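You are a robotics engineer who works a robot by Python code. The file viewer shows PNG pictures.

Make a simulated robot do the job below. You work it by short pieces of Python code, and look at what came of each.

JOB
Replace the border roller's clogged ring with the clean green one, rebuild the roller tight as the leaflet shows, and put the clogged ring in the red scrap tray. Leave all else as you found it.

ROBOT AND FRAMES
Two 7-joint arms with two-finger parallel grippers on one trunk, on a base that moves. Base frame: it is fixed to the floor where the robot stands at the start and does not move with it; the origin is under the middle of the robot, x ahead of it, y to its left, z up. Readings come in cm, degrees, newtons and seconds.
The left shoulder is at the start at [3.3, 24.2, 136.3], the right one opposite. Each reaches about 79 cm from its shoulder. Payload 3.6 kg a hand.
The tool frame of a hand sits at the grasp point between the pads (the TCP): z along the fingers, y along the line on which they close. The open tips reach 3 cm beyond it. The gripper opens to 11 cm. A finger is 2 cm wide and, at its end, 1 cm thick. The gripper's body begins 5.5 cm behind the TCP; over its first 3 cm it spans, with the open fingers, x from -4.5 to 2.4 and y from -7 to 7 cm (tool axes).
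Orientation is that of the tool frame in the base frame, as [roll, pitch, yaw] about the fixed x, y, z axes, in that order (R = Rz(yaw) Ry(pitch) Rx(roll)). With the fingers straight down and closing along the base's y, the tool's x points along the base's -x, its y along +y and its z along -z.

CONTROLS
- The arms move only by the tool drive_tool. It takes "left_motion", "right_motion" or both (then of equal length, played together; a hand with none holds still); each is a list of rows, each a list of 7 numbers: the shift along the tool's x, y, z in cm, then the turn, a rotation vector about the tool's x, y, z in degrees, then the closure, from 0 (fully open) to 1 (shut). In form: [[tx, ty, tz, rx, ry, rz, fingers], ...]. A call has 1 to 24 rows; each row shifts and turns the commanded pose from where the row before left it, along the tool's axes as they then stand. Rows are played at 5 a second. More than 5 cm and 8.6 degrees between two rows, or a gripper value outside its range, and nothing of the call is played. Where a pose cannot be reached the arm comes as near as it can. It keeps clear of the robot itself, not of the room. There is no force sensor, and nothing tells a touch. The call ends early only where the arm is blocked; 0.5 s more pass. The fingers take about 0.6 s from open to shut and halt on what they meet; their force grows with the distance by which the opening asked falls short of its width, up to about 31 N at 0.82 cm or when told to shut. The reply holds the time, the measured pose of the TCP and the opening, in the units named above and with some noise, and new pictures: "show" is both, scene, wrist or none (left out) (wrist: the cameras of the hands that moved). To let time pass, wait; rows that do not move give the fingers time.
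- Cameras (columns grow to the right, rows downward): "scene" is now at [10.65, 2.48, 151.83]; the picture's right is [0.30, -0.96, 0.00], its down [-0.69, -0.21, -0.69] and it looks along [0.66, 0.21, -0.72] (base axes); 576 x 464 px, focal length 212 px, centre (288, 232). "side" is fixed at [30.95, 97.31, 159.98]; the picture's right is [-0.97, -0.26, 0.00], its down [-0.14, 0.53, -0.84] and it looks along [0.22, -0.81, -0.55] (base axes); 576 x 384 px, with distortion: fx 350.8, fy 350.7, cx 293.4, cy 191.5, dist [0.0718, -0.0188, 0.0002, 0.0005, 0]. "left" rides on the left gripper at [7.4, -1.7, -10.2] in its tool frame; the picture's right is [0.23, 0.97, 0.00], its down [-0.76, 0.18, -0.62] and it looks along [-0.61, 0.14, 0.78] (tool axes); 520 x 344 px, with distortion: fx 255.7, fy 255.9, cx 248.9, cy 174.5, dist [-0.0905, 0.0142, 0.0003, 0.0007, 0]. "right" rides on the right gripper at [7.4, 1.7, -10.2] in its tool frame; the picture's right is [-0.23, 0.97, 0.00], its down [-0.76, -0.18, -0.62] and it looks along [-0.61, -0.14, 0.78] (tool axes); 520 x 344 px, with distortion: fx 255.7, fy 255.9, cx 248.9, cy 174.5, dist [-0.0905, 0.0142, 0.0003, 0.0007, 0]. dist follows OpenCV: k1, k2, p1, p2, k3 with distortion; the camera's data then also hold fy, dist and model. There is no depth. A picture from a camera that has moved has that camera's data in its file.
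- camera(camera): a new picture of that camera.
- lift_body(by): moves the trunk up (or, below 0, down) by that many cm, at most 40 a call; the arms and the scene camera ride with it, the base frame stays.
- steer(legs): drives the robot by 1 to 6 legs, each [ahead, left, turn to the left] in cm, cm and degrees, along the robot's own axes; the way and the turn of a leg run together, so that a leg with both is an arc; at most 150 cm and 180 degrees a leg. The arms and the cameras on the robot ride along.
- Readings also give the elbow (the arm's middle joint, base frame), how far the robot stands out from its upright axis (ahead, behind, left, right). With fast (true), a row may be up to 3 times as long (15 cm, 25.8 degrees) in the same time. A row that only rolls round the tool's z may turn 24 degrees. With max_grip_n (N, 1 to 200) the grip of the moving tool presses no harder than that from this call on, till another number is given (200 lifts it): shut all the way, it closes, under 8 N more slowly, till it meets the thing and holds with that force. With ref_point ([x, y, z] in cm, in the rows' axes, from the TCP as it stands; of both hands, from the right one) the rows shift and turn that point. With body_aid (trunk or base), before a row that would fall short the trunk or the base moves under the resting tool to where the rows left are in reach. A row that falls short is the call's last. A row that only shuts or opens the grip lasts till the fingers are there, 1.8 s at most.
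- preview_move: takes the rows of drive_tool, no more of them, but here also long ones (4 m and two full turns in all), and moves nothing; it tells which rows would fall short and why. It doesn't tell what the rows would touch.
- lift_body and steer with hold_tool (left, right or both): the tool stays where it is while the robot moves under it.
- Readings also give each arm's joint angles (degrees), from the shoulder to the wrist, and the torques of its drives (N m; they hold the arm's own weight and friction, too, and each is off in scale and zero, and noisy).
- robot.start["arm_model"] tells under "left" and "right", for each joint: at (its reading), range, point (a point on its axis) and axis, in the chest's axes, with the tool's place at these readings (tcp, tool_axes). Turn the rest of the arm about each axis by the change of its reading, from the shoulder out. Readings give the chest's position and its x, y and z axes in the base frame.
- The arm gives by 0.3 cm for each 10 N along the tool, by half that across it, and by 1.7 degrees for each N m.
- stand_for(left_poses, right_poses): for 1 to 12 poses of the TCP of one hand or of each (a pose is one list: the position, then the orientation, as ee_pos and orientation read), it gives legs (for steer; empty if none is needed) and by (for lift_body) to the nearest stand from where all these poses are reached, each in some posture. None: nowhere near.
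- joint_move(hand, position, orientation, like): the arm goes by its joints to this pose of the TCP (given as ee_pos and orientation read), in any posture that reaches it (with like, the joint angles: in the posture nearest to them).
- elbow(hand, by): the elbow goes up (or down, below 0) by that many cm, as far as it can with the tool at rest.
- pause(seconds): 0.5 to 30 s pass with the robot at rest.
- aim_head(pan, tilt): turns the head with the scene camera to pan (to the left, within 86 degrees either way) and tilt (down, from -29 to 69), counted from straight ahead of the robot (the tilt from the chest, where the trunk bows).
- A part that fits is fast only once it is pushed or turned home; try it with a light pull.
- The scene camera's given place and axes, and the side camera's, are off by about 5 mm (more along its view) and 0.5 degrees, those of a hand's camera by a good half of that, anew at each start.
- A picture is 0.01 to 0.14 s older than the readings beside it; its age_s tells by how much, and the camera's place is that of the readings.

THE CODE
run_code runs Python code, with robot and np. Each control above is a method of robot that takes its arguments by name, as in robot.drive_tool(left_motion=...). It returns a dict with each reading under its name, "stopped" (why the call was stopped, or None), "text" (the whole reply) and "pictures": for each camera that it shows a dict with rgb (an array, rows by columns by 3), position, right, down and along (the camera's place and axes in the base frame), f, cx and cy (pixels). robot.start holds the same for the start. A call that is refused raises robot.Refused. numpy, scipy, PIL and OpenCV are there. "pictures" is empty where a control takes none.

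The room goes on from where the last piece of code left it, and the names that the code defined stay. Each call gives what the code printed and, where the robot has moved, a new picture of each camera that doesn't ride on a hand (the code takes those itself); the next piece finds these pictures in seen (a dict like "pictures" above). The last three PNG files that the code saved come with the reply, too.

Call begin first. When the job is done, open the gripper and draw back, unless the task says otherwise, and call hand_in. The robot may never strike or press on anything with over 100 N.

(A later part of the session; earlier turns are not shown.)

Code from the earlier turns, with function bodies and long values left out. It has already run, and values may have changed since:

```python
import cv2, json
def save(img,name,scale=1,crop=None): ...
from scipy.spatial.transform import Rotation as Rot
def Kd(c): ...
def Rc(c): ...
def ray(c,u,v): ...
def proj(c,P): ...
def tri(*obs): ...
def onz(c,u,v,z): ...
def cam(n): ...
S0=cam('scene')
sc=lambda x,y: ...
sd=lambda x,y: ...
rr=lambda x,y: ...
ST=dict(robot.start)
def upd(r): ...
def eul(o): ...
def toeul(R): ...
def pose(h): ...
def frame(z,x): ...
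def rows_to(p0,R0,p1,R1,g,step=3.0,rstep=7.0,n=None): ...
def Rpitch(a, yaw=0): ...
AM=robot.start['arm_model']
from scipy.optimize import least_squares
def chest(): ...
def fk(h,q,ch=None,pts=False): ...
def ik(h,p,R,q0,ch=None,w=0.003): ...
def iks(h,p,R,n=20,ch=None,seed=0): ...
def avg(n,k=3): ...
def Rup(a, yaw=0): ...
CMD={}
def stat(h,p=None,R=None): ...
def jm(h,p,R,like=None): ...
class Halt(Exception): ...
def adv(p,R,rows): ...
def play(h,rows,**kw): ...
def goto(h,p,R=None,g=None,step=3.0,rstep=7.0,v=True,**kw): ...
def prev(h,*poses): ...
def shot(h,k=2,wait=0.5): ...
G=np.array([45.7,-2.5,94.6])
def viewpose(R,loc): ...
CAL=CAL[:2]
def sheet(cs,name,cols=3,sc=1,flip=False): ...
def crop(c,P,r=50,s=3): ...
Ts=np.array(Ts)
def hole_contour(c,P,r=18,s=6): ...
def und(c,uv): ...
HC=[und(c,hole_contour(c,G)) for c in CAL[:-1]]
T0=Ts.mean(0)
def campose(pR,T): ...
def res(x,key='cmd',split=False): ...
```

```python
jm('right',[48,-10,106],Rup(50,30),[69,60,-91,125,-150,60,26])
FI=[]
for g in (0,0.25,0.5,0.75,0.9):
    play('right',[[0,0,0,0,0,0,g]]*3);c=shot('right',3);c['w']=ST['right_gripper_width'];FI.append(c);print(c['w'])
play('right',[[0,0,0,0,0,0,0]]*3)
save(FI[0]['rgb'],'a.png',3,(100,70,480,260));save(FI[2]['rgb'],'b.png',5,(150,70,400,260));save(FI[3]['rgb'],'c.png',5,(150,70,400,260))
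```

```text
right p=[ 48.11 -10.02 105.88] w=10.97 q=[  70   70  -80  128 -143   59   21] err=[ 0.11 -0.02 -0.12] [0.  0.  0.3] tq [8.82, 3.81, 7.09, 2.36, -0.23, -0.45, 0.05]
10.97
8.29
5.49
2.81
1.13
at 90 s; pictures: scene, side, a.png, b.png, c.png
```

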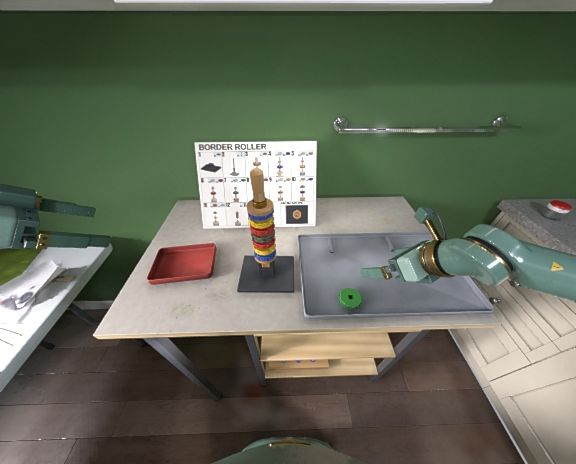

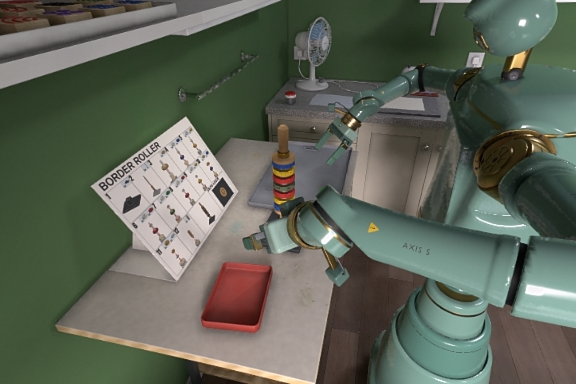

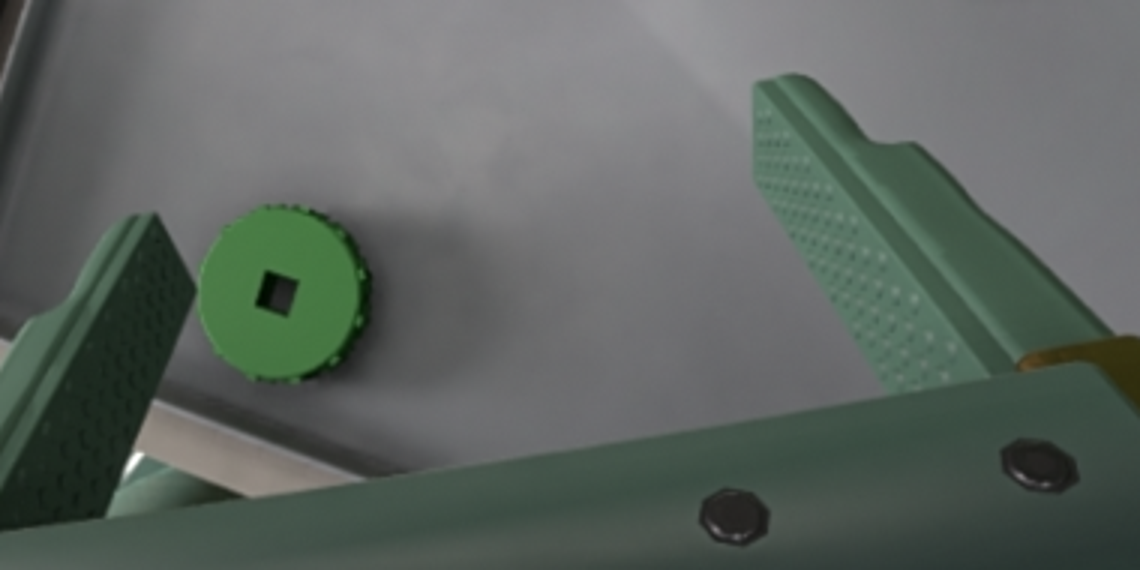

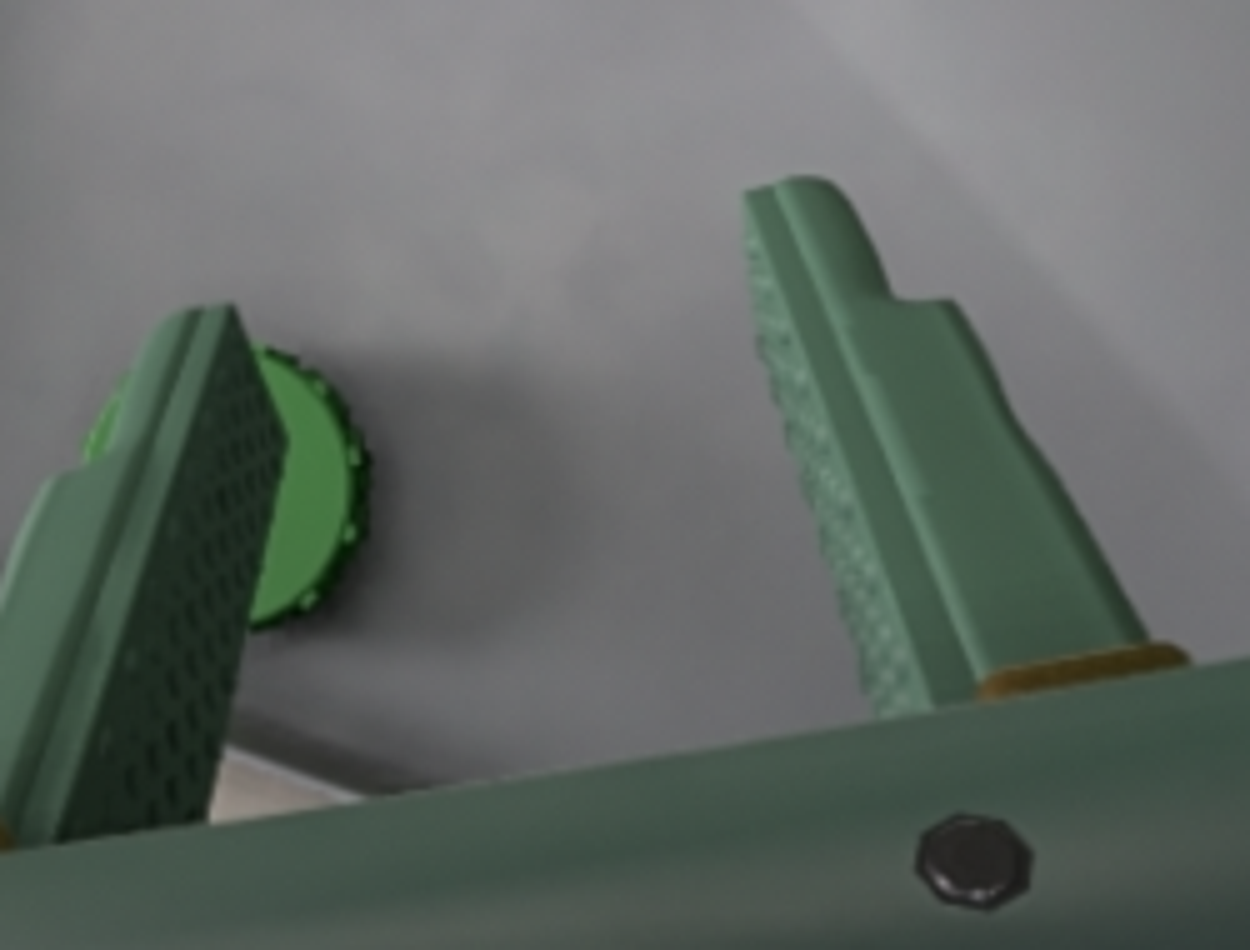

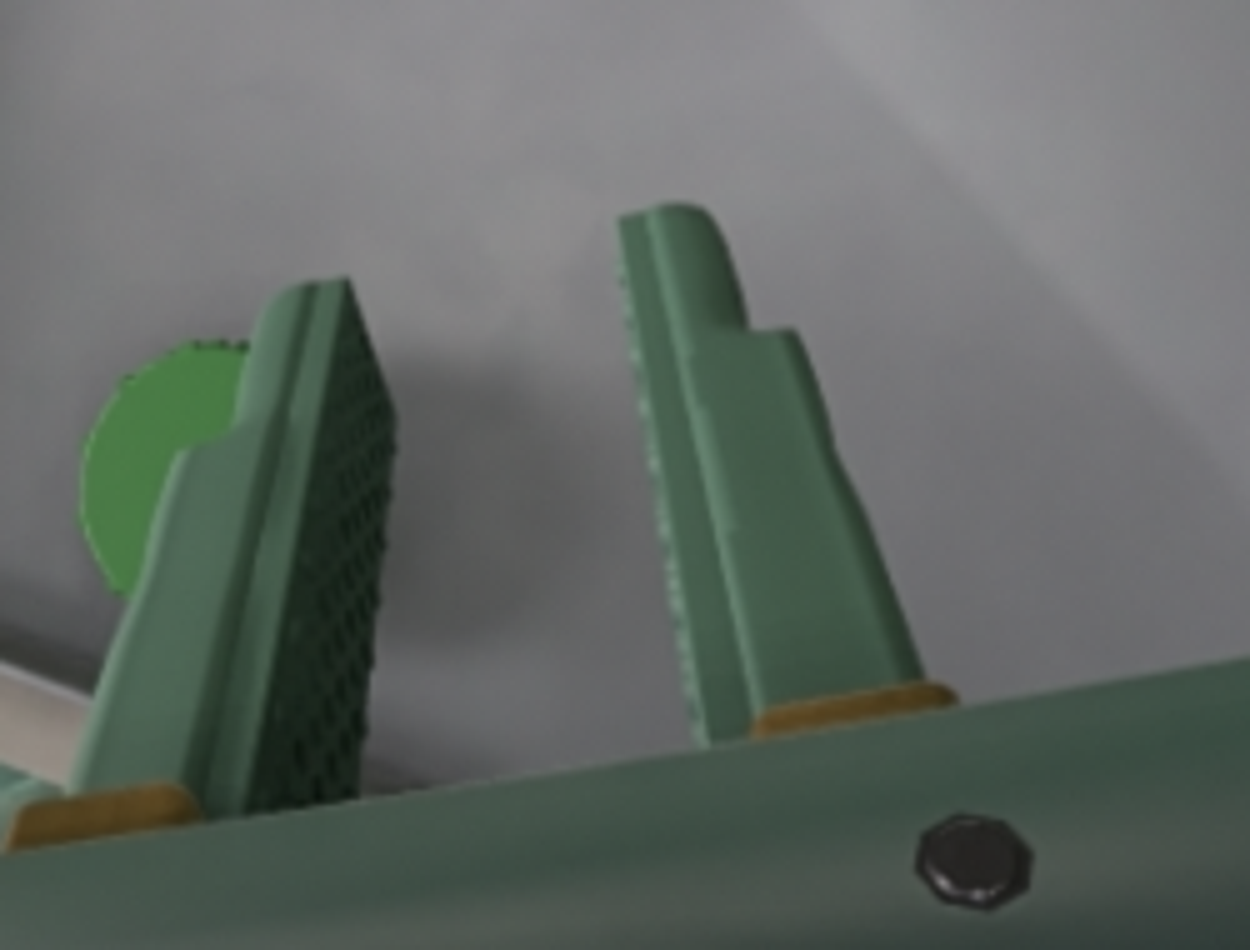

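```python
def px(X,Y,s,x0,y0): return [x0+(X+.5)/s-.5,y0+(Y+.5)/s-.5]
pa=lambda X,Y:px(X,Y,3,100,70);pb=lambda X,Y:px(X,Y,5,150,70)
COR=[(pa(156,212),1,-10.97),(pa(197,288),-1,-10.97),(pa(753,83),1,10.97),(pa(753,180),-1,10.97),(pb(233,303),1,-5.49),(pb(289,437),-1,-5.49),(pb(743,191),1,5.49),(pb(348,277),1,-2.81),(pb(397,412),-1,-2.81),(pb(618,217),1,2.81)]
EDG=[(pb(58,843),1,-5.49),(pb(208,820),-1,-5.49),(pb(933,705),1,5.49),(pb(243,815),1,-2.81),(pb(358,800),-1,-2.81),(pb(708,745),1,2.81),(pa(107,517),-1,-10.97),(pa(887,392),-1,10.97),(pa(990,376),1,10.97)]
cn=und(CAL[0],[c[0] for c in COR]);en=und(CAL[0],[c[0] for c in EDG])
def tproj(T,P):
    Q=(np.atleast_2d(P)-T[:3])@Rot.from_rotvec(T[3:6]).as_matrix();return Q[:,:2]/Q[:,2:]
def fres(x):
    T=x[:6];hw,tz,dw=x[11:14];o=[]
    for (uv,sx,w),n in zip(COR,cn): o+=list((tproj(T,[sx*hw,w/2+np.sign(w)*dw,tz])[0]-n[:2])*255/.5)
    for (uv,sx,w),n in zip(EDG,en):
        a,b=tproj(T,[[sx*hw,w/2+np.sign(w)*dw,tz],[sx*hw,w/2+np.sign(w)*dw,-4]]);d=(b-a)/np.linalg.norm(b-a);e=n[:2]-a
        o.append((d[0]*e[1]-d[1]*e[0])*255/.7)
    return np.array(o)
def allres(x,wh=1):
    pri=np.r_[(x[:3]-T0[:3])/.3,np.degrees((Rot.from_rotvec(T0[3:]).inv()*Rot.from_rotvec(x[3:6])).as_rotvec())/.4,(x[11]-1)/.1,(x[12]-3)/.1,x[13]/.05]
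    return np.r_[fres(x),pri,wh*res(x,'meas')/.1/5,wh*res(x,'cmd')/.15/5]
for wh in(0.01,1):
    s=least_squares(allres,np.r_[T0,45.9,-2.75,93.8,1.24,0.03,1,3,0],args=(wh,))
    print(s.x.round(3).tolist(),'dR',np.degrees((Rot.from_rotvec(T0[3:]).inv()*Rot.from_rotvec(s.x[3:6])).as_rotvec()).round(2),'finger rms px',fres(s.x).std()*.5)
    print(np.round(res(s.x,'meas',True),2).T,np.round(res(s.x,'cmd',True),2).T,sep='\n')
TR=s.x[:6].copy()
```

```text
[6.958, 1.563, -9.645, -0.479, -0.602, 1.726, 45.913, -2.739, 93.692, 1.237, 0.026, 0.955, 2.938, 0.086] dR [0.07 0.05 0.17] finger rms px 0.3413494247904207
[[ 0.04  0.06 -0.03  0.02  0.04  0.03  0.01  0.07  0.01 -0.06  0.07 -0.11]
 [-0.09  0.06 -0.07  0.03 -0.15 -0.08  0.08  0.12 -0.06  0.05 -0.06 -0.01]]
[[-0.07  0.02 -0.02 -0.2  -0.01 -0.03  0.01 -0.11 -0.14 -0.07  0.2   0.09]
 [ 0.05  0.03  0.06  0.03  0.32 -0.05  0.05  0.03 -0.05 -0.02 -0.02 -0.08]]
[6.957, 1.56, -9.643, -0.479, -0.602, 1.726, 45.915, -2.737, 93.682, 1.237, 0.026, 0.956, 2.945, 0.086] dR [0.09 0.06 0.15] finger rms px 0.3419376040551455
[[ 0.04  0.06 -0.03  0.01  0.04  0.03  0.01  0.07  0.01 -0.06  0.08 -0.1 ]
 [-0.09  0.06 -0.07  0.03 -0.15 -0.09  0.07  0.12 -0.07  0.05 -0.05 -0.01]]
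[[-0.07  0.01 -0.02 -0.2  -0.01 -0.03  0.01 -0.11 -0.14 -0.07  0.21  0.1 ]
 [ 0.05  0.03  0.06  0.03  0.32 -0.05  0.04  0.02 -0.05 -0.02 -0.01 -0.08]]
at 90 s; pictures: none, as the robot has not moved
```

```python
G=np.array([45.915,-2.737,93.68])
TT={'right':TR}
def cc(c,key='meas'):
    o,Rw=campose(c[key] if isinstance(key,str) else key,TT[c['h']]);d=dict(c);d.update(position=o,right=Rw[:,0],down=Rw[:,1],along=Rw[:,2]);return d
def backz(c,uv,z):
    w=und(c,uv)@Rc(c);o=np.array(c['position']);return o+w*((z-o[2])/w[:,2])[:,None]
def fitsq(P):
    def f(x):
        d=P[:,:2]-x[:2];cs,sn=np.cos(x[3]),np.sin(x[3]);return np.maximum(abs(d@[cs,sn]),abs(d@[-sn,cs]))-x[2]/2
    b=min((least_squares(f,[*P[:,:2].mean(0),1.2,a],loss='soft_l1',f_scale=.03) for a in(-.5,0,.5)),key=lambda s:s.cost)
    return b.x[:2],b.x[2],(np.degrees(b.x[3])+45)%90-45,b.fun.std()
R=Rup(40,25);goto('right',viewpose(R,(-3,0,7)),R)
def probe(tag):
    c=shot('right',1,wait=0);k=cc(c,'cmd');xy,sz,ya,e=fitsq(backz(k,hole_contour(k,G),G[2]))
    print(tag,'true-cmd',(G[:2]-xy).round(3),'meas-cmd',(pose('right')[0]-CMD['right'][0]).round(2),round(sz,3),round(ya,1),ST['clock'])
probe('arr')
for k in range(3): upd(robot.pause(seconds=.5));probe('wait')
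for d in ([.05,0,0],[.05,0,0],[.05,0,0],[0,.05,0],[0,.05,0],[0,.1,0],[-.1,0,0],[0,-.2,0],[0,0,-.2],[0,0,-.2],[0,0,1],[0,0,-1],[2,2,0],[-2,-2,0]):
    goto('right',CMD['right'][0]+d,v=False);probe(str(d));upd(robot.pause(seconds=.5));probe('   wait')
```

```text
clock: 91.4
left_ee_pos: [45.49, 51.96, 119.98]
left_orientation: [180.0, 50.0, 134.6]
left_gripper_width: 10.99
left_joint angles: [34.1, 103.1, -31.6, 115.8, 143.7, -48.7, -29.5]
left_joint torques: [6.09, 11.55, 5.63, -1.09, 0.12, 0.56, 0.08]
left_elbow: [7.0, 68.57, 134.85]
right_ee_pos: [45.32, -7.11, 103.16]
right_orientation: [179.9, -45.1, 27.8]
right_gripper_width: 10.99
right_joint angles: [40.8, 65.7, -57.9, 134.7, -163.8, 65.0, 26.4]
right_joint torques: [8.33, 5.85, 5.36, 3.09, -0.39, -0.64, 0.0]
right_elbow: [18.05, -37.81, 117.43]
right hand out of reach, approached as far as the arm can: row 3 (row 3: joint 5 at its end (1 is at the shoulder); short by 2.3 cm and 3.0 degrees)
right joints allow a turn about the tool's z of: [160.0, -200.0]
trunk travel left (down, up): [-40.1, 36.2]
robot x, y, heading: [2.72, 13.83, 0.1]
stands out: [49.0, 29.6, 61.5, 58.6]
chest positio
right p=[ 45.32  -7.11 103.16] w=10.99 q=[  41   66  -58  135 -164   65   26] err=[ 2.52 -2.92  2.68] [-2.2  4.4  2.7] tq [8.33, 5.85, 5.36, 3.09, -0.39, -0.64, 0.0]
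Traceback (most recent call last):
  File "code21", line 13, in <module>
    R=Rup(40,25);goto('right',viewpose(R,(-3,0,7)),R)
                 ~~~~^^^^^^^^^^^^^^^^^^^^^^^^^^^^^^^^
  File "code15", line 31, in goto
    r=play(h,rows_to(p0,R0_,p,R,g,step,rstep),**kw)
  File "code15", line 25, in play
    print(r['text'][:900]);stat(h);raise Halt()
                                   ^^^^^^^^^^^^
Halt
at 91 s; pictures: scene, side
```

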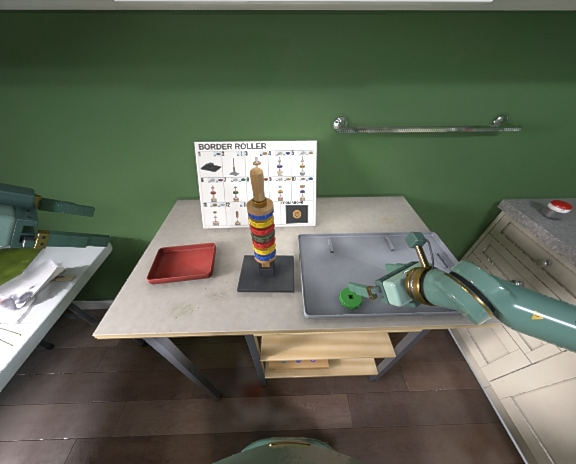

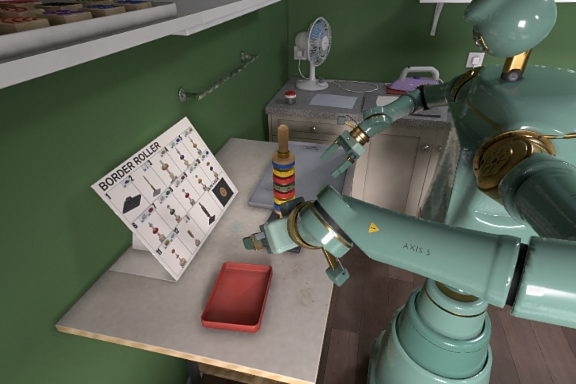

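```python
Sx=cam('scene')
print('white table corner',tri((S0,174,205),(Sx,112,248)))
for z in (70,80,90): print(z,onz(Sx,112,248,z).round(),onz(Sx,10,348,z).round())
def best(h,p,R,ch,seeds):
    rg=np.array(AM[h]['range']);mid=rg.mean(1);half=(rg[:,1]-rg[:,0])/2;out=[]
    for q0 in seeds:
        def f(q):
            a,B=fk(h,q,ch);return np.r_[a-p,np.degrees(Rot.from_matrix(B@R.T).as_rotvec())*0.3,0.15*((q-mid)/half)**3]
        s=least_squares(f,q0,bounds=(rg[:,0],rg[:,1]),max_nfev=50);q=s.x
        out.append((round(np.linalg.norm(s.fun[:6]),1),int(min(np.min(q-rg[:,0]),np.min(rg[:,1]-q))),q.round().astype(int).tolist()))
    return out
c0,C0=chest()
seeds=[[70,30,-60,90,70,-90,-90],[100,30,-100,90,-120,90,30]]
for dy in(10,18):
  for dz in(0,):
    ch=(c0+[0,dy,dz],C0);print('dy',dy,dz)
    for nm,p,R in[('v120',[54.4,20,120],Rup(90,20)),('v134',[54.4,20,134],Rup(90,20)),('vtray',[56,-3,96],Rup(90,0)),('t112',[53,19.5,112],Rup(40,25)),('t127',[53,19.5,127],Rup(40,25)),('ttray',[44.5,-3,96],Rup(40,25)),('ttray2',[58,-12,96],Rup(40,0)),('red',[57,42,100],Rup(40,50))]:
        print(nm,best('right',np.array(p,float),R,ch,seeds))
```

```text
white table corner (array([88.09, 99.98, 69.33]), [0.03, 0.03])
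70 [87. 99. 70.] [ 42. 105.  70.]
80 [78. 88. 80.] [39. 93. 80.]
90 [68. 76. 90.] [35. 80. 90.]
dy 10 0
v120 [(np.float64(0.0), 24, [104, 11, -86, 71, 140, -122, -97]), (np.float64(0.0), 33, [114, 10, -102, 71, -103, 108, 4])]
v134 [(np.float64(0.0), 0, [121, 4, -88, 51, 163, -140, -95]), (np.float64(0.0), 25, [128, 3, -105, 51, -101, 128, -18])]
vtray [(np.float64(0.0), 59, [67, 39, -72, 78, 103, -105, -111]), (np.float64(0.0), 45, [86, 40, -102, 78, -118, 85, 15])]
t112 [(np.float64(0.0), 24, [76, 33, -78, 120, 59, -87, -92]), (np.float64(0.0), 2, [101, 32, -106, 120, -162, 70, 63])]
t127 [(np.float64(0.0), 27, [100, 32, -76, 116, 87, -93, -91]), (np.float64(0.0), 27, [120, 33, -98, 116, -135, 73, 50])]
ttray [(np.float64(0.0), 18, [41, 75, -76, 126, 18, -38, -106]), (np.float64(0.0), 4, [-9, 43, -7, 126, -159, 58, -11])]
ttray2 [(np.float64(0.0), 43, [52, 63, -74, 100, 32, -47, -101]), (np.float64(0.9), 0, [33, 58, -46, 99, -164, 50, 33])]
red [(np.float64(0.0), 19, [75, -4, -95, 67, 54, -42, -128]), (np.float64(0.0), 18, [78, -4, -100, 67, -146, 39, 35])]
dy 18 0
v120 [(np.float64(0.0), 23, [106, 24, -88, 81, 141, -121, -101]), (np.float64(0.0), 44, [115, 23, -103, 81, -105, 108, 0])]
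v134 [(np.float64(0.0), 0, [121, 17, -89, 63, 164, -141, -96]), (np.float64(0.0), 37, [130, 16, -106, 63, -102, 126, -19])]
vtray [(np.float64(0.0), 49, [64, 45, -64, 74, 102, -105, -122]), (np.float64(0.0), 47, [84, 47, -100, 74, -117, 85, 3])]
t112 [(np.float64(0.0), 19, [70, 47, -71, 125, 61, -80, -104]), (np.float64(0.0), 4, [90, 49, -94, 125, -160, 69, 47])]
t127 [(np.float64(0.0), 22, [90, 44, -63, 122, 90, -95, -102]), (np.float64(0.0), 22, [114, 48, -92, 122, -133, 74, 37])]
ttray [(np.float64(0.0), 25, [41, 84, -77, 119, 17, -18, -114]), (np.float64(0.0), 23, [-15, 70, -9, 119, -141, 30, 6])]
ttray2 [(np.float64(0.0), 51, [58, 69, -81, 92, 36, -30, -111]), (np.float64(0.0), 9, [37, 66, -54, 92, -155, 36, 36])]
red [(np.float64(0.0), 33, [78, 11, -98, 82, 52, -40, -125]), (np.float64(0.0), 14, [75, 11, -94, 82, -150, 42, 30])]
at 91 s; pictures: none, as the robot has not moved
```

```python
jm('right',[48,-15,112],Rup(90,0),[100,45,-105,100,-115,90,20])
upd(robot.steer(legs=[[0,12,0]]));print(ST['robot x, y, heading'],ST['chest position'])
jm('right',[50,-3,104],Rup(90,0),[90,45,-105,95,-115,90,10])
def probe(tag):
    c=shot('right',1,wait=0);k=cc(c,'cmd');xy,sz,ya,e=fitsq(backz(k,hole_contour(k,G),G[2]))
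    print(tag,'true-cmd',(G[:2]-xy).round(3),'meas-cmd',(pose('right')[0]-CMD['right'][0]).round(2),round(sz,3),round(ya,1),ST['clock'])
probe('arr')
for k in range(3): upd(robot.pause(seconds=.5));probe('wait')
for d in ([.05,0,0],[.05,0,0],[.05,0,0],[0,.05,0],[0,.05,0],[0,.1,0],[-.1,0,0],[0,-.2,0],[0,0,-.2],[0,0,-.2],[0,0,1],[0,0,-1],[2,2,0],[-2,-2,0]):
    goto('right',CMD['right'][0]+d,v=False);probe(str(d));upd(robot.pause(seconds=.5));probe('   wait')
```

```text
right p=[ 48.1  -14.98 111.88] w=10.99 q=[ 107   56 -104  106 -116  103   17] err=[ 0.1   0.02 -0.12] [-0.2 -0.1  0.1] tq [11.81, -2.46, 7.1, 0.03, -0.02, 0.0, 0.1]
[3.13, 25.93, -0.1] [5.57, 25.6, 129.54]
right p=[ 50.02  -3.01 103.94] w=10.99 q=[  91   53  -98  100 -123   96   18] err=[ 0.02 -0.01 -0.06] [-0.2 -0.2  0.2] tq [13.32, 0.56, 7.24, 1.1, 0.02, -0.12, 0.08]
arr true-cmd [ 0.124 -0.026] meas-cmd [ 0.02 -0.01 -0.06] 1.213 1.4 96.8
wait true-cmd [ 0.114 -0.04 ] meas-cmd [ 0.02 -0.01 -0.05] 1.216 1.6 97.3
wait true-cmd [ 0.112 -0.049] meas-cmd [ 0.02 -0.01 -0.04] 1.215 1.5 97.8
wait true-cmd [ 0.114 -0.051] meas-cmd [ 0.03 -0.01 -0.05] 1.22 1.5 98.3
[0.05, 0, 0] true-cmd [ 0.064 -0.048] meas-cmd [-0.02 -0.01 -0.05] 1.217 1.7 98.6
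   wait true-cmd [ 0.064 -0.046] meas-cmd [-0.02 -0.01 -0.05] 1.216 1.4 99.1
[0.05, 0, 0] true-cmd [ 0.08  -0.045] meas-cmd [0.06 0.1  0.11] 1.213 1.3 99.6
   wait true-cmd [ 0.12  -0.029] meas-cmd [0.06 0.11 0.12] 1.218 1.5 100.1
[0.05, 0, 0] true-cmd [ 0.067 -0.031] meas-cmd [0.   0.1  0.12] 1.213 1.8 100.4
   wait true-cmd [ 0.068 -0.037] meas-cmd [0.   0.1  0.11] 1.21 1.5 100.9
[0, 0.05, 0] true-cmd [ 0.098 -0.025] meas-cmd [0.12 0.12 0.07] 1.212 1.5 101.3
   wait true-cmd [0.134 0.019] meas-cmd [0.12 0.12 0.07] 1.219 1.2 101.8
[0, 0.05, 0] true-cmd [ 0.105 -0.021] meas-cmd [ 0.03 -0.03 -0.09] 1.216 1.8 102.2
   wait true-cmd [ 0.092 -0.027] meas-cmd [ 0.03 -0.03 -0.09] 1.22 1.4 102.7
[0, 0.1, 0] true-cmd [ 0.091 -0.06 ] meas-cmd [-0.04  0.07  0.01] 1.212 1.5 103.3
   wait true-cmd [ 0.1   -0.018] meas-cmd [-0.03  0.07  0.02] 1.212 1.2 103.8
[-0.1, 0, 0] true-cmd [ 0.155 -0.01 ] meas-cmd [-0.03 -0.07 -0.07] 1.214 1.0 104.5
   wait true-cmd [ 0.121 -0.09 ] meas-cmd [-0.04 -0.08 -0.08] 1.219 1.4 105.0
[0, -0.2, 0] true-cmd [ 0.185 -0.07 ] meas-cmd [-0.03 -0.09 -0.02] 1.227 1.4 105.4
   wait true-cmd [ 0.18  -0.103] meas-cmd [-0.04 -0.1  -0.02] 1.223 1.5 105.9
[0, 0, -0.2] true-cmd [ 0.079 -0.039] meas-cmd [ 0.    0.19 -0.1 ] 1.213 1.6 106.4
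   wait true-cmd [0.087 0.021] meas-cmd [ 0.    0.19 -0.1 ] 1.218 1.5 106.9
[0, 0, -0.2] true-cmd [0.032 0.026] meas-cmd [-0.02  0.07  0.09] 1.211 1.4 107.4
   wait true-cmd [0.096 0.036] meas-cmd [-0.03  0.08  0.09] 1.216 1.6 107.9
[0, 0, 1] true-cmd [0.2   0.032] meas-cmd [ 0.03 -0.01  0.01] 1.211 1.2 108.6
   wait true-cmd [0.101 0.016] meas-cmd [ 0.02 -0.02 -0.03] 1.209 1.2 109.1
[0, 0, -1] true-cmd [0.023 0.05 ] meas-cmd [ 0.   -0.03 -0.03] 1.208 1.4 109.6
   wait true-cmd [0.042 0.054] meas-cmd [-0.01 -0.02 -0.02] 1.213 1.8 110.1
[2, 2, 0] true-cmd [ 0.142 -0.026] meas-cmd [-0.11  0.01 -0.09] 1.212 1.7 110.9
   wait true-cmd [ 0.231 -0.001] meas-cmd [ 0.16  0.09 -0.1 ] 1.218 1.4 111.4
[-2, -2, 0] true-cmd [-0.143 -0.153] meas-cmd [-0.02 -0.08  0.17] 1.206 1.5 112.7
   wait true-cmd [-0.142 -0.141] meas-cmd [-0.03 -0.09  0.17] 1.205 1.1 113.2
at 113 s; pictures: scene, side
```

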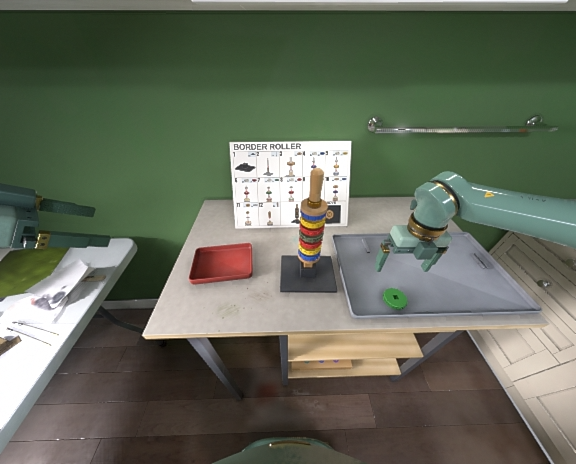

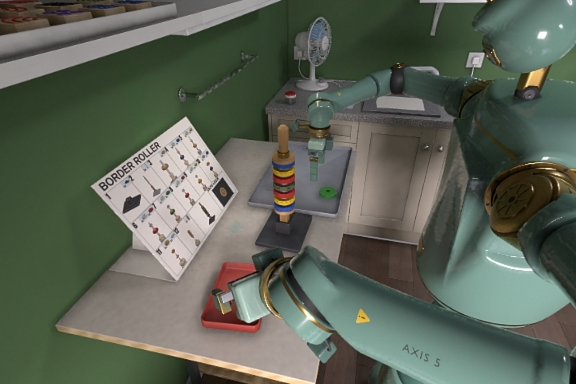

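```python
stat('left')
jm('left',[48,55,112],Rpitch(70,-30),[50,40,-40,110,80,-90,0])
FL=[]
for g in (0,0.5,0.75):
    play('left',[[0,0,0,0,0,0,g]]*3);c=shot('left',3);c['w']=ST['left_gripper_width'];FL.append(c);print(c['w'])
play('left',[[0,0,0,0,0,0,0]]*3)
save(FL[0]['rgb'],'a.png',3,(40,70,420,260));save(FL[1]['rgb'],'b.png',5,(110,70,360,260));save(FL[2]['rgb'],'c.png',5,(110,70,360,260))
```

```text
left p=[ 45.5   63.97 119.99] w=10.99 q=[ 34 103 -32 116 144 -48 -30] tq [6.41, 11.29, 5.93, -1.17, 0.23, 0.47, 0.08]
left p=[ 47.92  55.1  112.02] w=10.99 q=[ 84  69 -75 119 110 -92  47] err=[-0.08  0.1   0.02] [-0.2 -0.1  0.2] tq [11.36, 2.92, 6.0, -0.08, -0.11, 0.24, 0.02]
10.99
5.45
2.76
at 121 s; pictures: scene, side, a.png, b.png, c.png
```

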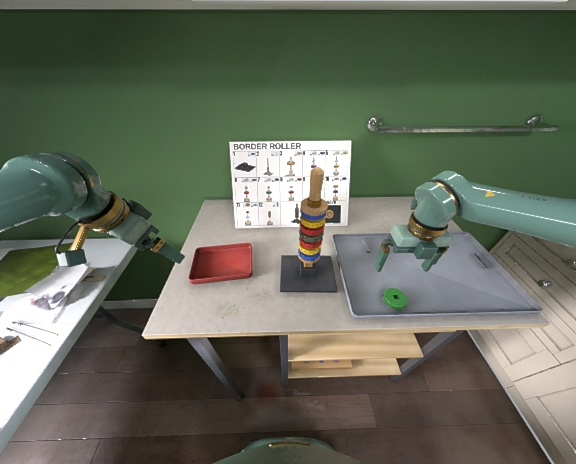

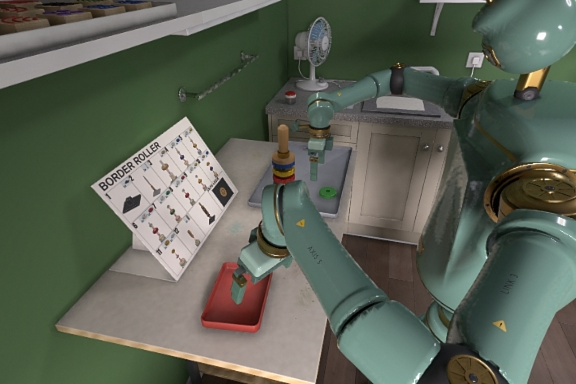

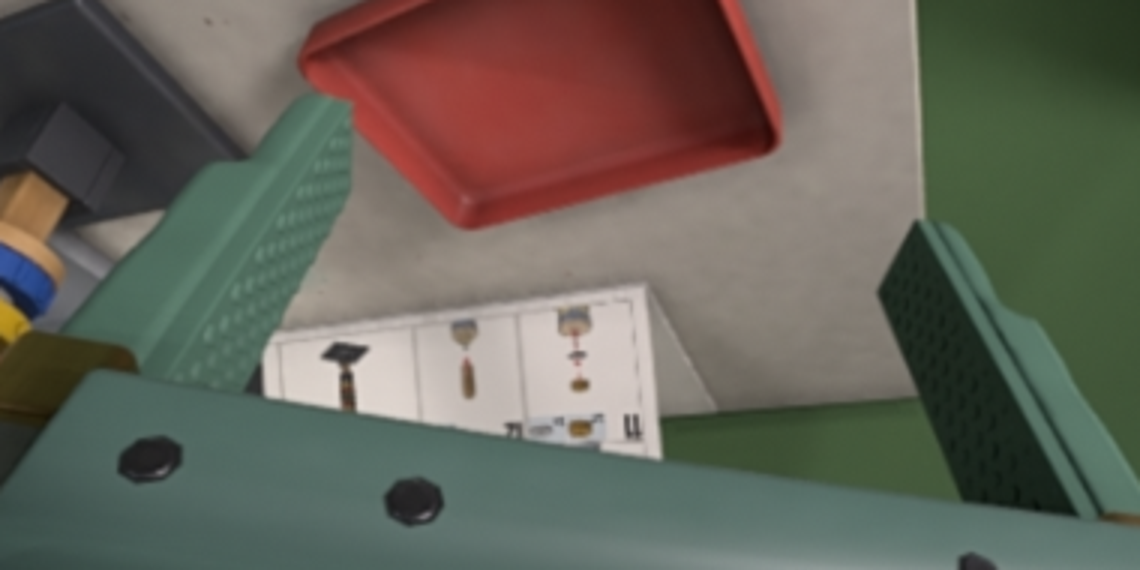

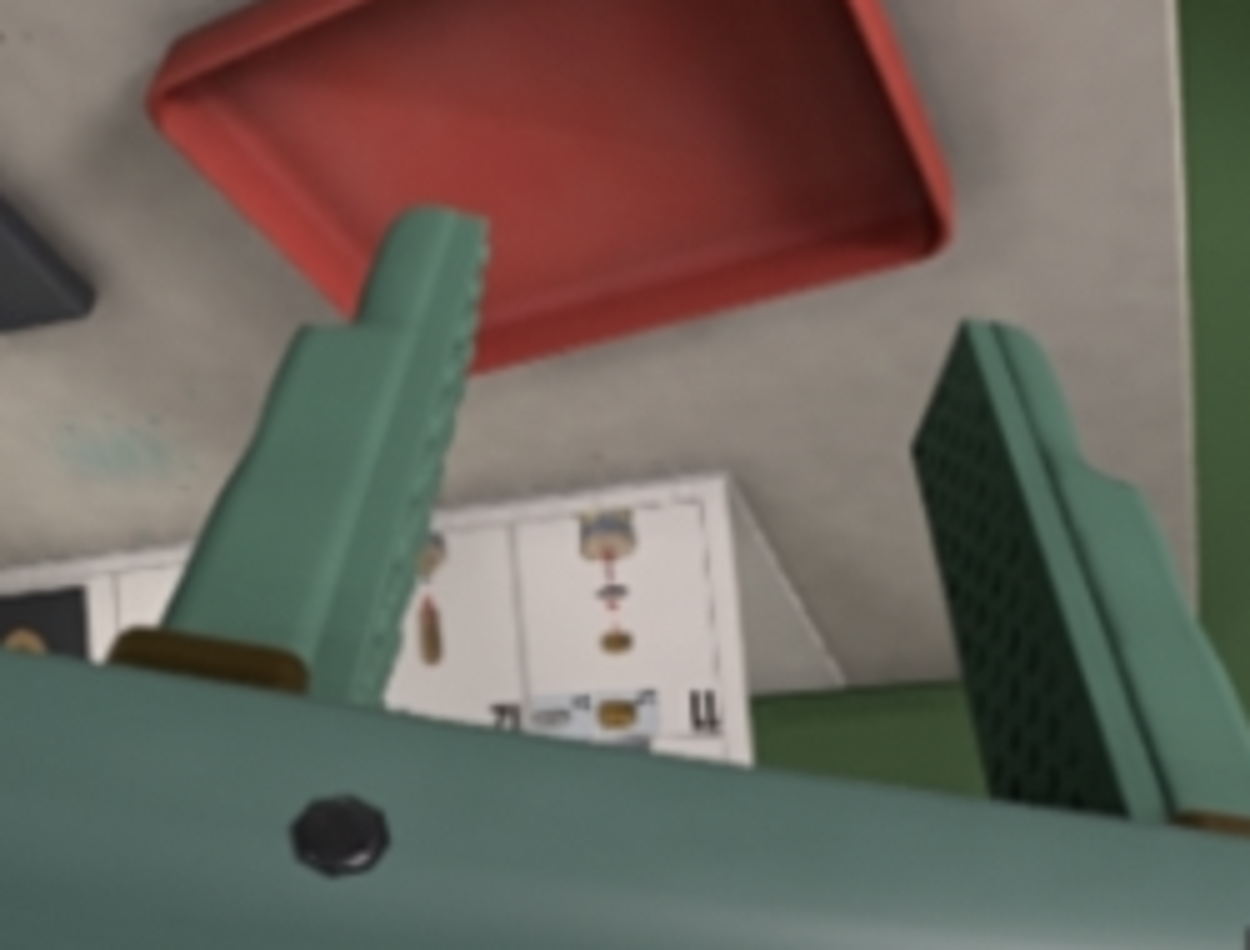

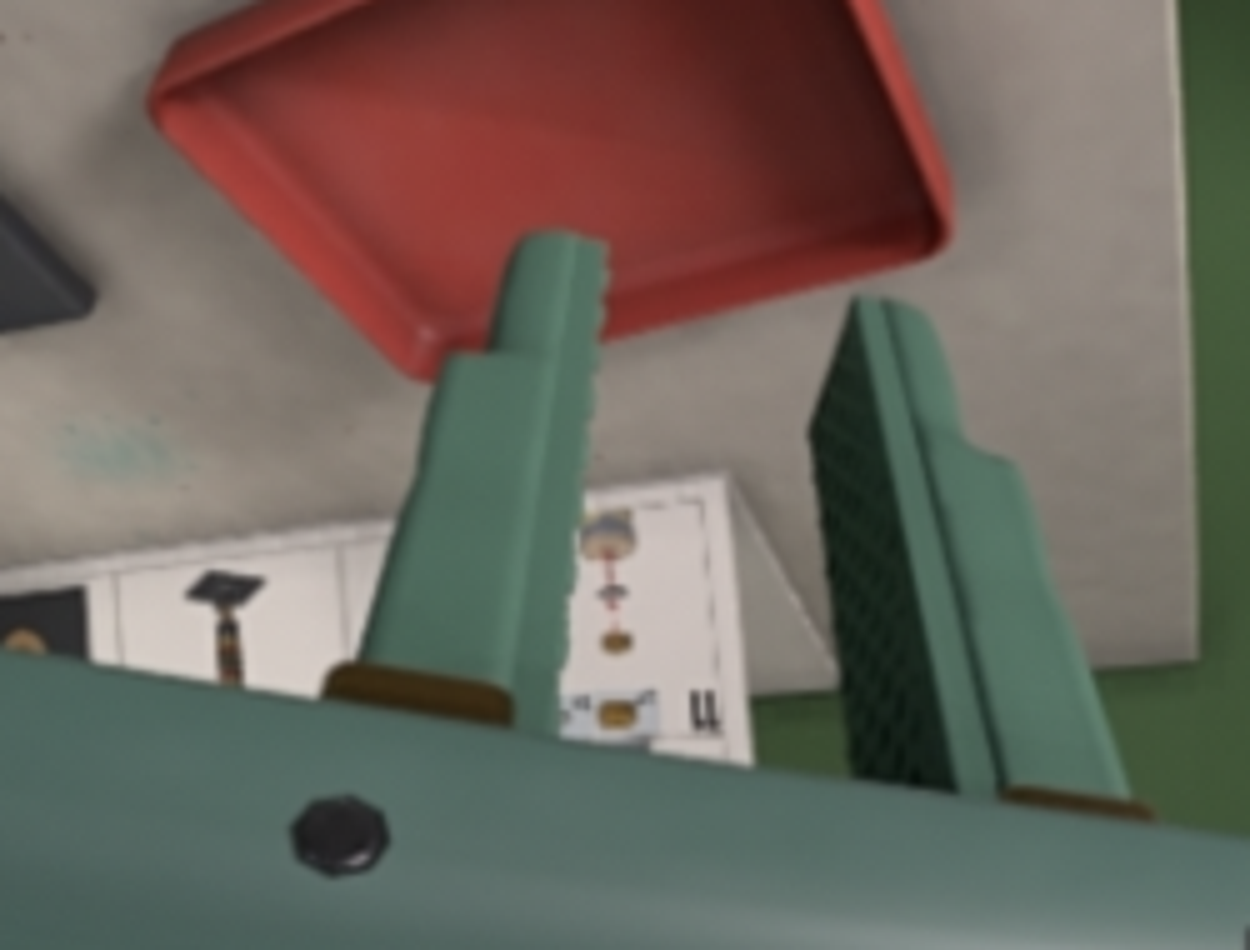

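```python
pa=lambda X,Y:px(X,Y,3,40,70);pb=lambda X,Y:px(X,Y,5,110,70)
COR=[(pa(353,103),1,-10.99),(pa(352,188),-1,-10.99),(pa(917,219),1,10.99),(pa(877,292),-1,10.99),(pb(488,218),1,-5.45),(pb(965,318),1,5.45),(pb(910,448),-1,5.45),(pb(607,243),1,-2.76),(pb(855,296),1,2.76),(pb(807,430),-1,2.76)]
EDG=[(pa(1080,517),1,10.99),(pa(963,500),-1,10.99),(pa(247,391),-1,-10.99),(pb(1130,817),1,5.45),(pb(992,800),-1,5.45),(pb(958,793),1,2.76),(pb(853,778),-1,2.76),(pb(557,735),1,-2.76)]
cn=und(FL[0],[c[0] for c in COR]);en=und(FL[0],[c[0] for c in EDG])
Mr=np.diag([1,-1,1.])@Rot.from_rotvec(T0[3:]).as_matrix()@np.diag([-1,1,1.])
T0L=np.r_[7.4,-1.7,-10.2,Rot.from_matrix(Mr).as_rotvec()];print(Mr.T.round(2))
def lres(T):
    x=np.r_[T,np.zeros(5),.956,2.945,.086]
    return np.r_[fres(x),(T[:3]-T0L[:3])/.3,np.degrees((Rot.from_rotvec(T0L[3:]).inv()*Rot.from_rotvec(T[3:])).as_rotvec())/.35]
s=least_squares(lres,T0L);TT['left']=s.x;print(s.x.round(3),s.fun[-3:]*.35,s.fun[:-6].std()*.5)
goto('left',[50,40,118],Rpitch(35,-70))
goto('left',[52,29,120],Rpitch(33,-72))
LV=[shot('left',3)]
goto('left',[52,29,112],Rpitch(35,-72))
LV.append(shot('left',3))
save(LV[0]['rgb'][::-1,::-1],'a.png',5,(180,120,400,344));save(LV[1]['rgb'][::-1,::-1],'b.png',5,(180,120,400,344))
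```

```text
[[ 0.23  0.97 -0.  ]
 [-0.76  0.18 -0.62]
 [-0.61  0.14  0.78]]
[  7.529  -2.041 -10.228  -0.575  -0.449   1.288] [-0.22423185  0.21233514  0.14525569] 0.35394605446953864
left p=[ 50.13  39.88 118.08] w=10.98 q=[ 71  58 -60 115 117 -60  -5] err=[ 0.13 -0.12  0.08] [ 0.2 -0.2  0. ] tq [12.23, 3.82, 5.94, 0.86, 0.13, 0.68, 0.04]
left p=[ 51.97  29.09 119.99] w=10.98 q=[ 77  40 -65 108 105 -59   7] err=[-0.03  0.09 -0.01] [ 0.2  0.2 -0.1] tq [14.66, 2.01, 5.94, 1.23, -0.11, 0.72, 0.03]
left p=[ 51.99  29.05 111.88] w=10.98 q=[ 68  39 -67 107  98 -55   1] err=[-0.01  0.05 -0.12] [ 0.   0.  -0.2] tq [15.34, 1.55, 6.09, 1.62, 0.06, 0.53, 0.1]
at 126 s; pictures: scene, side, a.png, b.png
```

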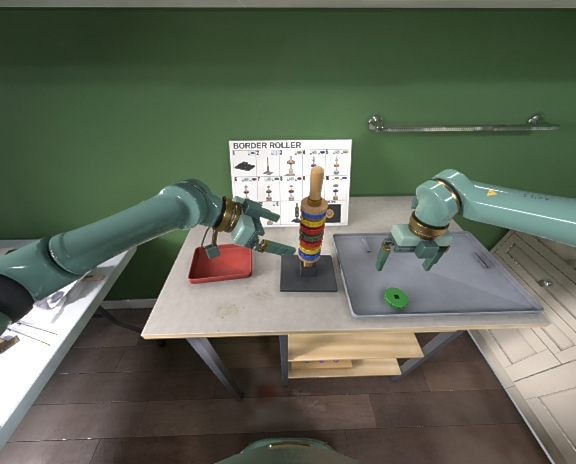

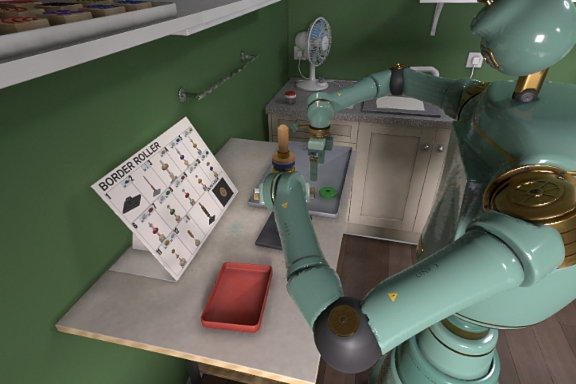

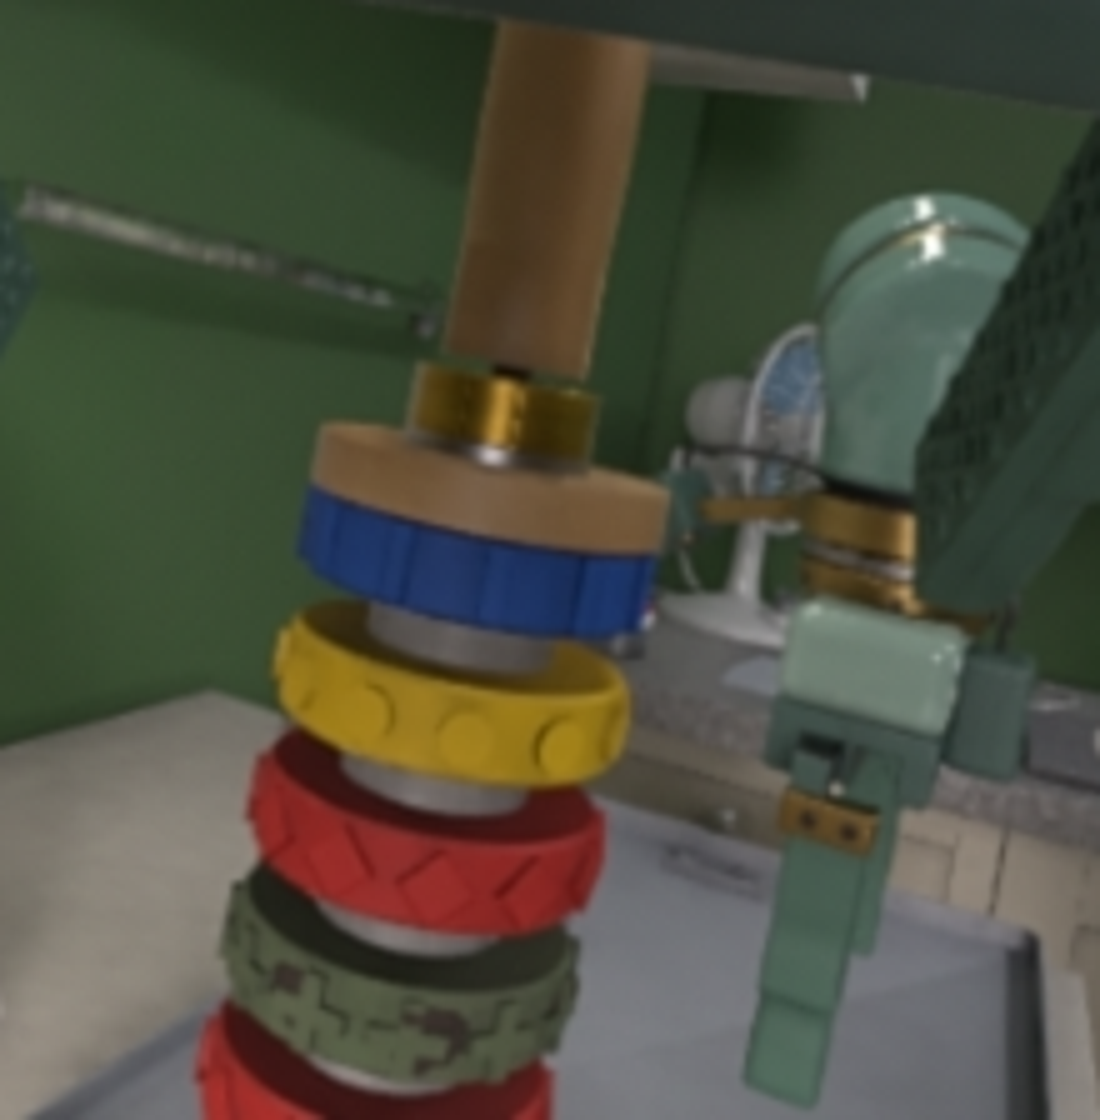

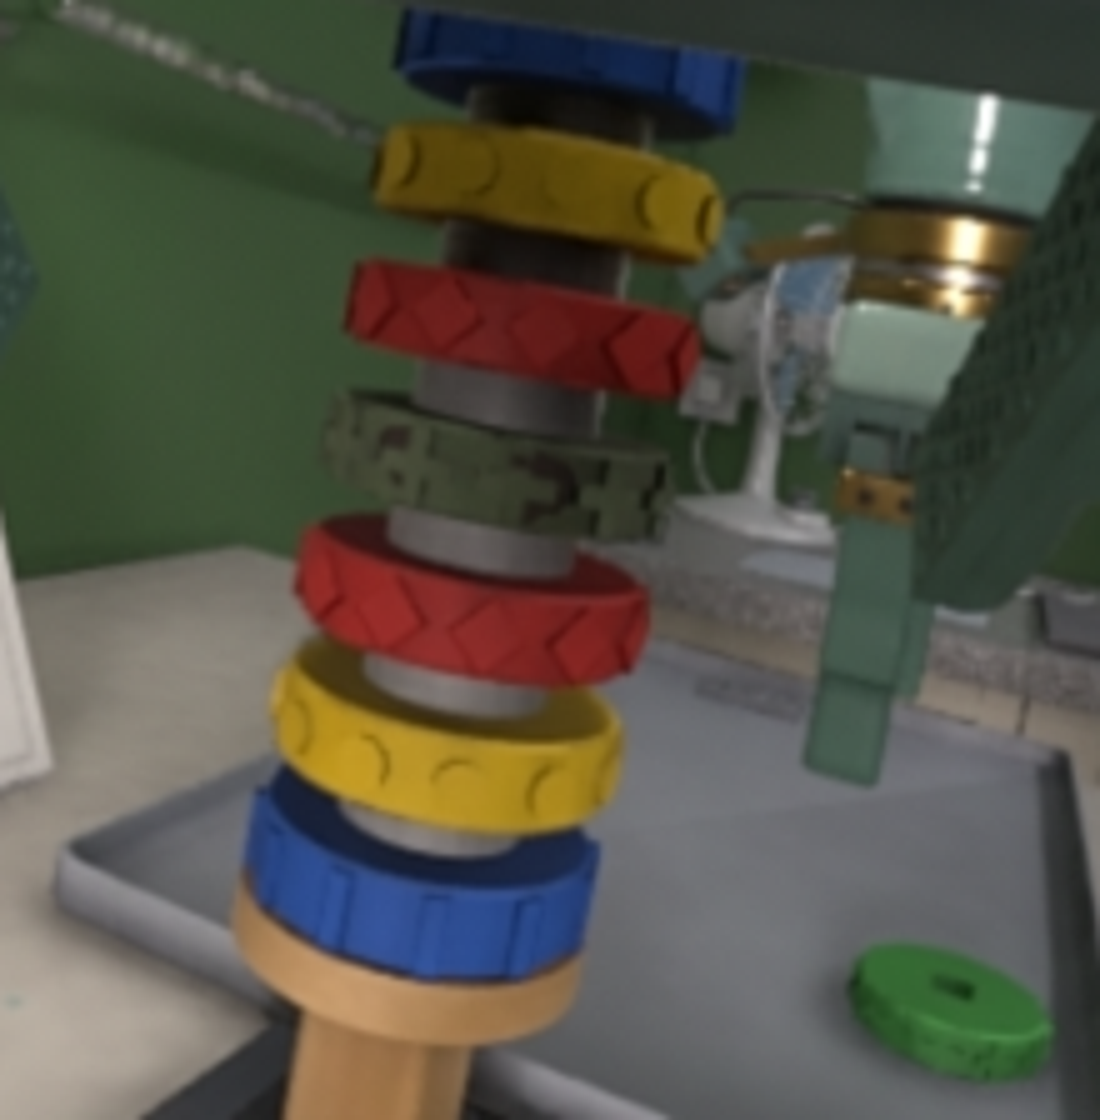

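```python
goto('left',[50,40,116],Rpitch(35,-70))
goto('right',[46,0,130],Rup(80,0))
goto('right',[44,14,130],Rup(50,30))
RV=[shot('right',3)]
goto('right',[47,14,126],Rup(30,35));RV.append(shot('right',3))
def elev(c,ax,z0,z1,hw=4,s=40,grid=True):
    o=np.array(c['position']);d=np.r_[np.array(ax[:2])-o[:2],0];d/=np.linalg.norm(d);rt=np.array([d[1],-d[0],0])
    a,z=np.meshgrid(np.arange(-hw,hw,1/s),np.arange(z1,z0,-1/s))
    P=np.array([ax[0],ax[1],0])+a[...,None]*rt+z[...,None]*np.array([0,0,1.])
    uv=proj(c,P.reshape(-1,3)).reshape(*a.shape,2).astype(np.float32)
    im=cv2.remap(c['rgb'],uv[...,0],uv[...,1],cv2.INTER_CUBIC).copy()
    if grid:
        for zz in range(int(np.ceil(z0)),int(z1)+1):
            y=int(round((z1-zz)*s));cv2.line(im,(0,y),(int(s*.6),y),(255,255,255),1);cv2.line(im,(im.shape[1]-int(s*.6),y),(im.shape[1],y),(255,255,255),1);cv2.putText(im,str(zz),(2,y-2),0,.4,(255,255,0),1)
        for y in range(0,im.shape[0],10): im[y:y+3,int(hw*s)]=(0,255,255)
    return im
AX=np.array([54.4,20.0])
sheet([elev(cc(c),AX,99,128) for c in LV+RV],'a.png',cols=4)
for c in LV+RV: print(cc(c)['position'].round(2))
sheet(RV,'b.png',cols=2,sc=1.5)
```

```text
left p=[ 50.03  40.05 115.93] w=10.98 q=[ 68  58 -60 115 115 -58  -7] err=[ 0.03  0.05 -0.07] [ 0.1 -0.1  0.1] tq [12.17, 3.13, 6.05, 0.52, 0.16, 0.62, 0.01]
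right p=[ 4.6100e+01 -3.0000e-02  1.3007e+02] w=10.99 q=[ 125   53  -90  106 -119  128   10] err=[ 0.1  -0.03  0.07] [0.2 0.2 0.1] tq [10.55, -3.7, 5.77, -1.46, -0.01, -0.18, 0.0]
right p=[ 43.78  14.08 130.12] w=10.99 q=[ 115   48  -75  129 -122   97   26] err=[-0.22  0.08  0.12] [-0.1  0.1 -0. ] tq [9.69, -1.05, 6.13, -2.76, -0.35, -0.55, 0.01]
right p=[ 46.93  13.82 125.98] w=10.99 q=[  97   57  -74  138 -142   72   36] err=[-0.07 -0.18 -0.02] [-0.1 -0.1  0. ] tq [9.55, -0.47, 5.83, -0.94, -0.48, -0.47, 0.02]
[ 46.12  40.5  119.31]
[ 46.16  40.5  111.61]
[ 43.84  12.27 141.98]
[ 43.8    9.8  136.83]
at 135 s; pictures: scene, side, a.png, b.png
```

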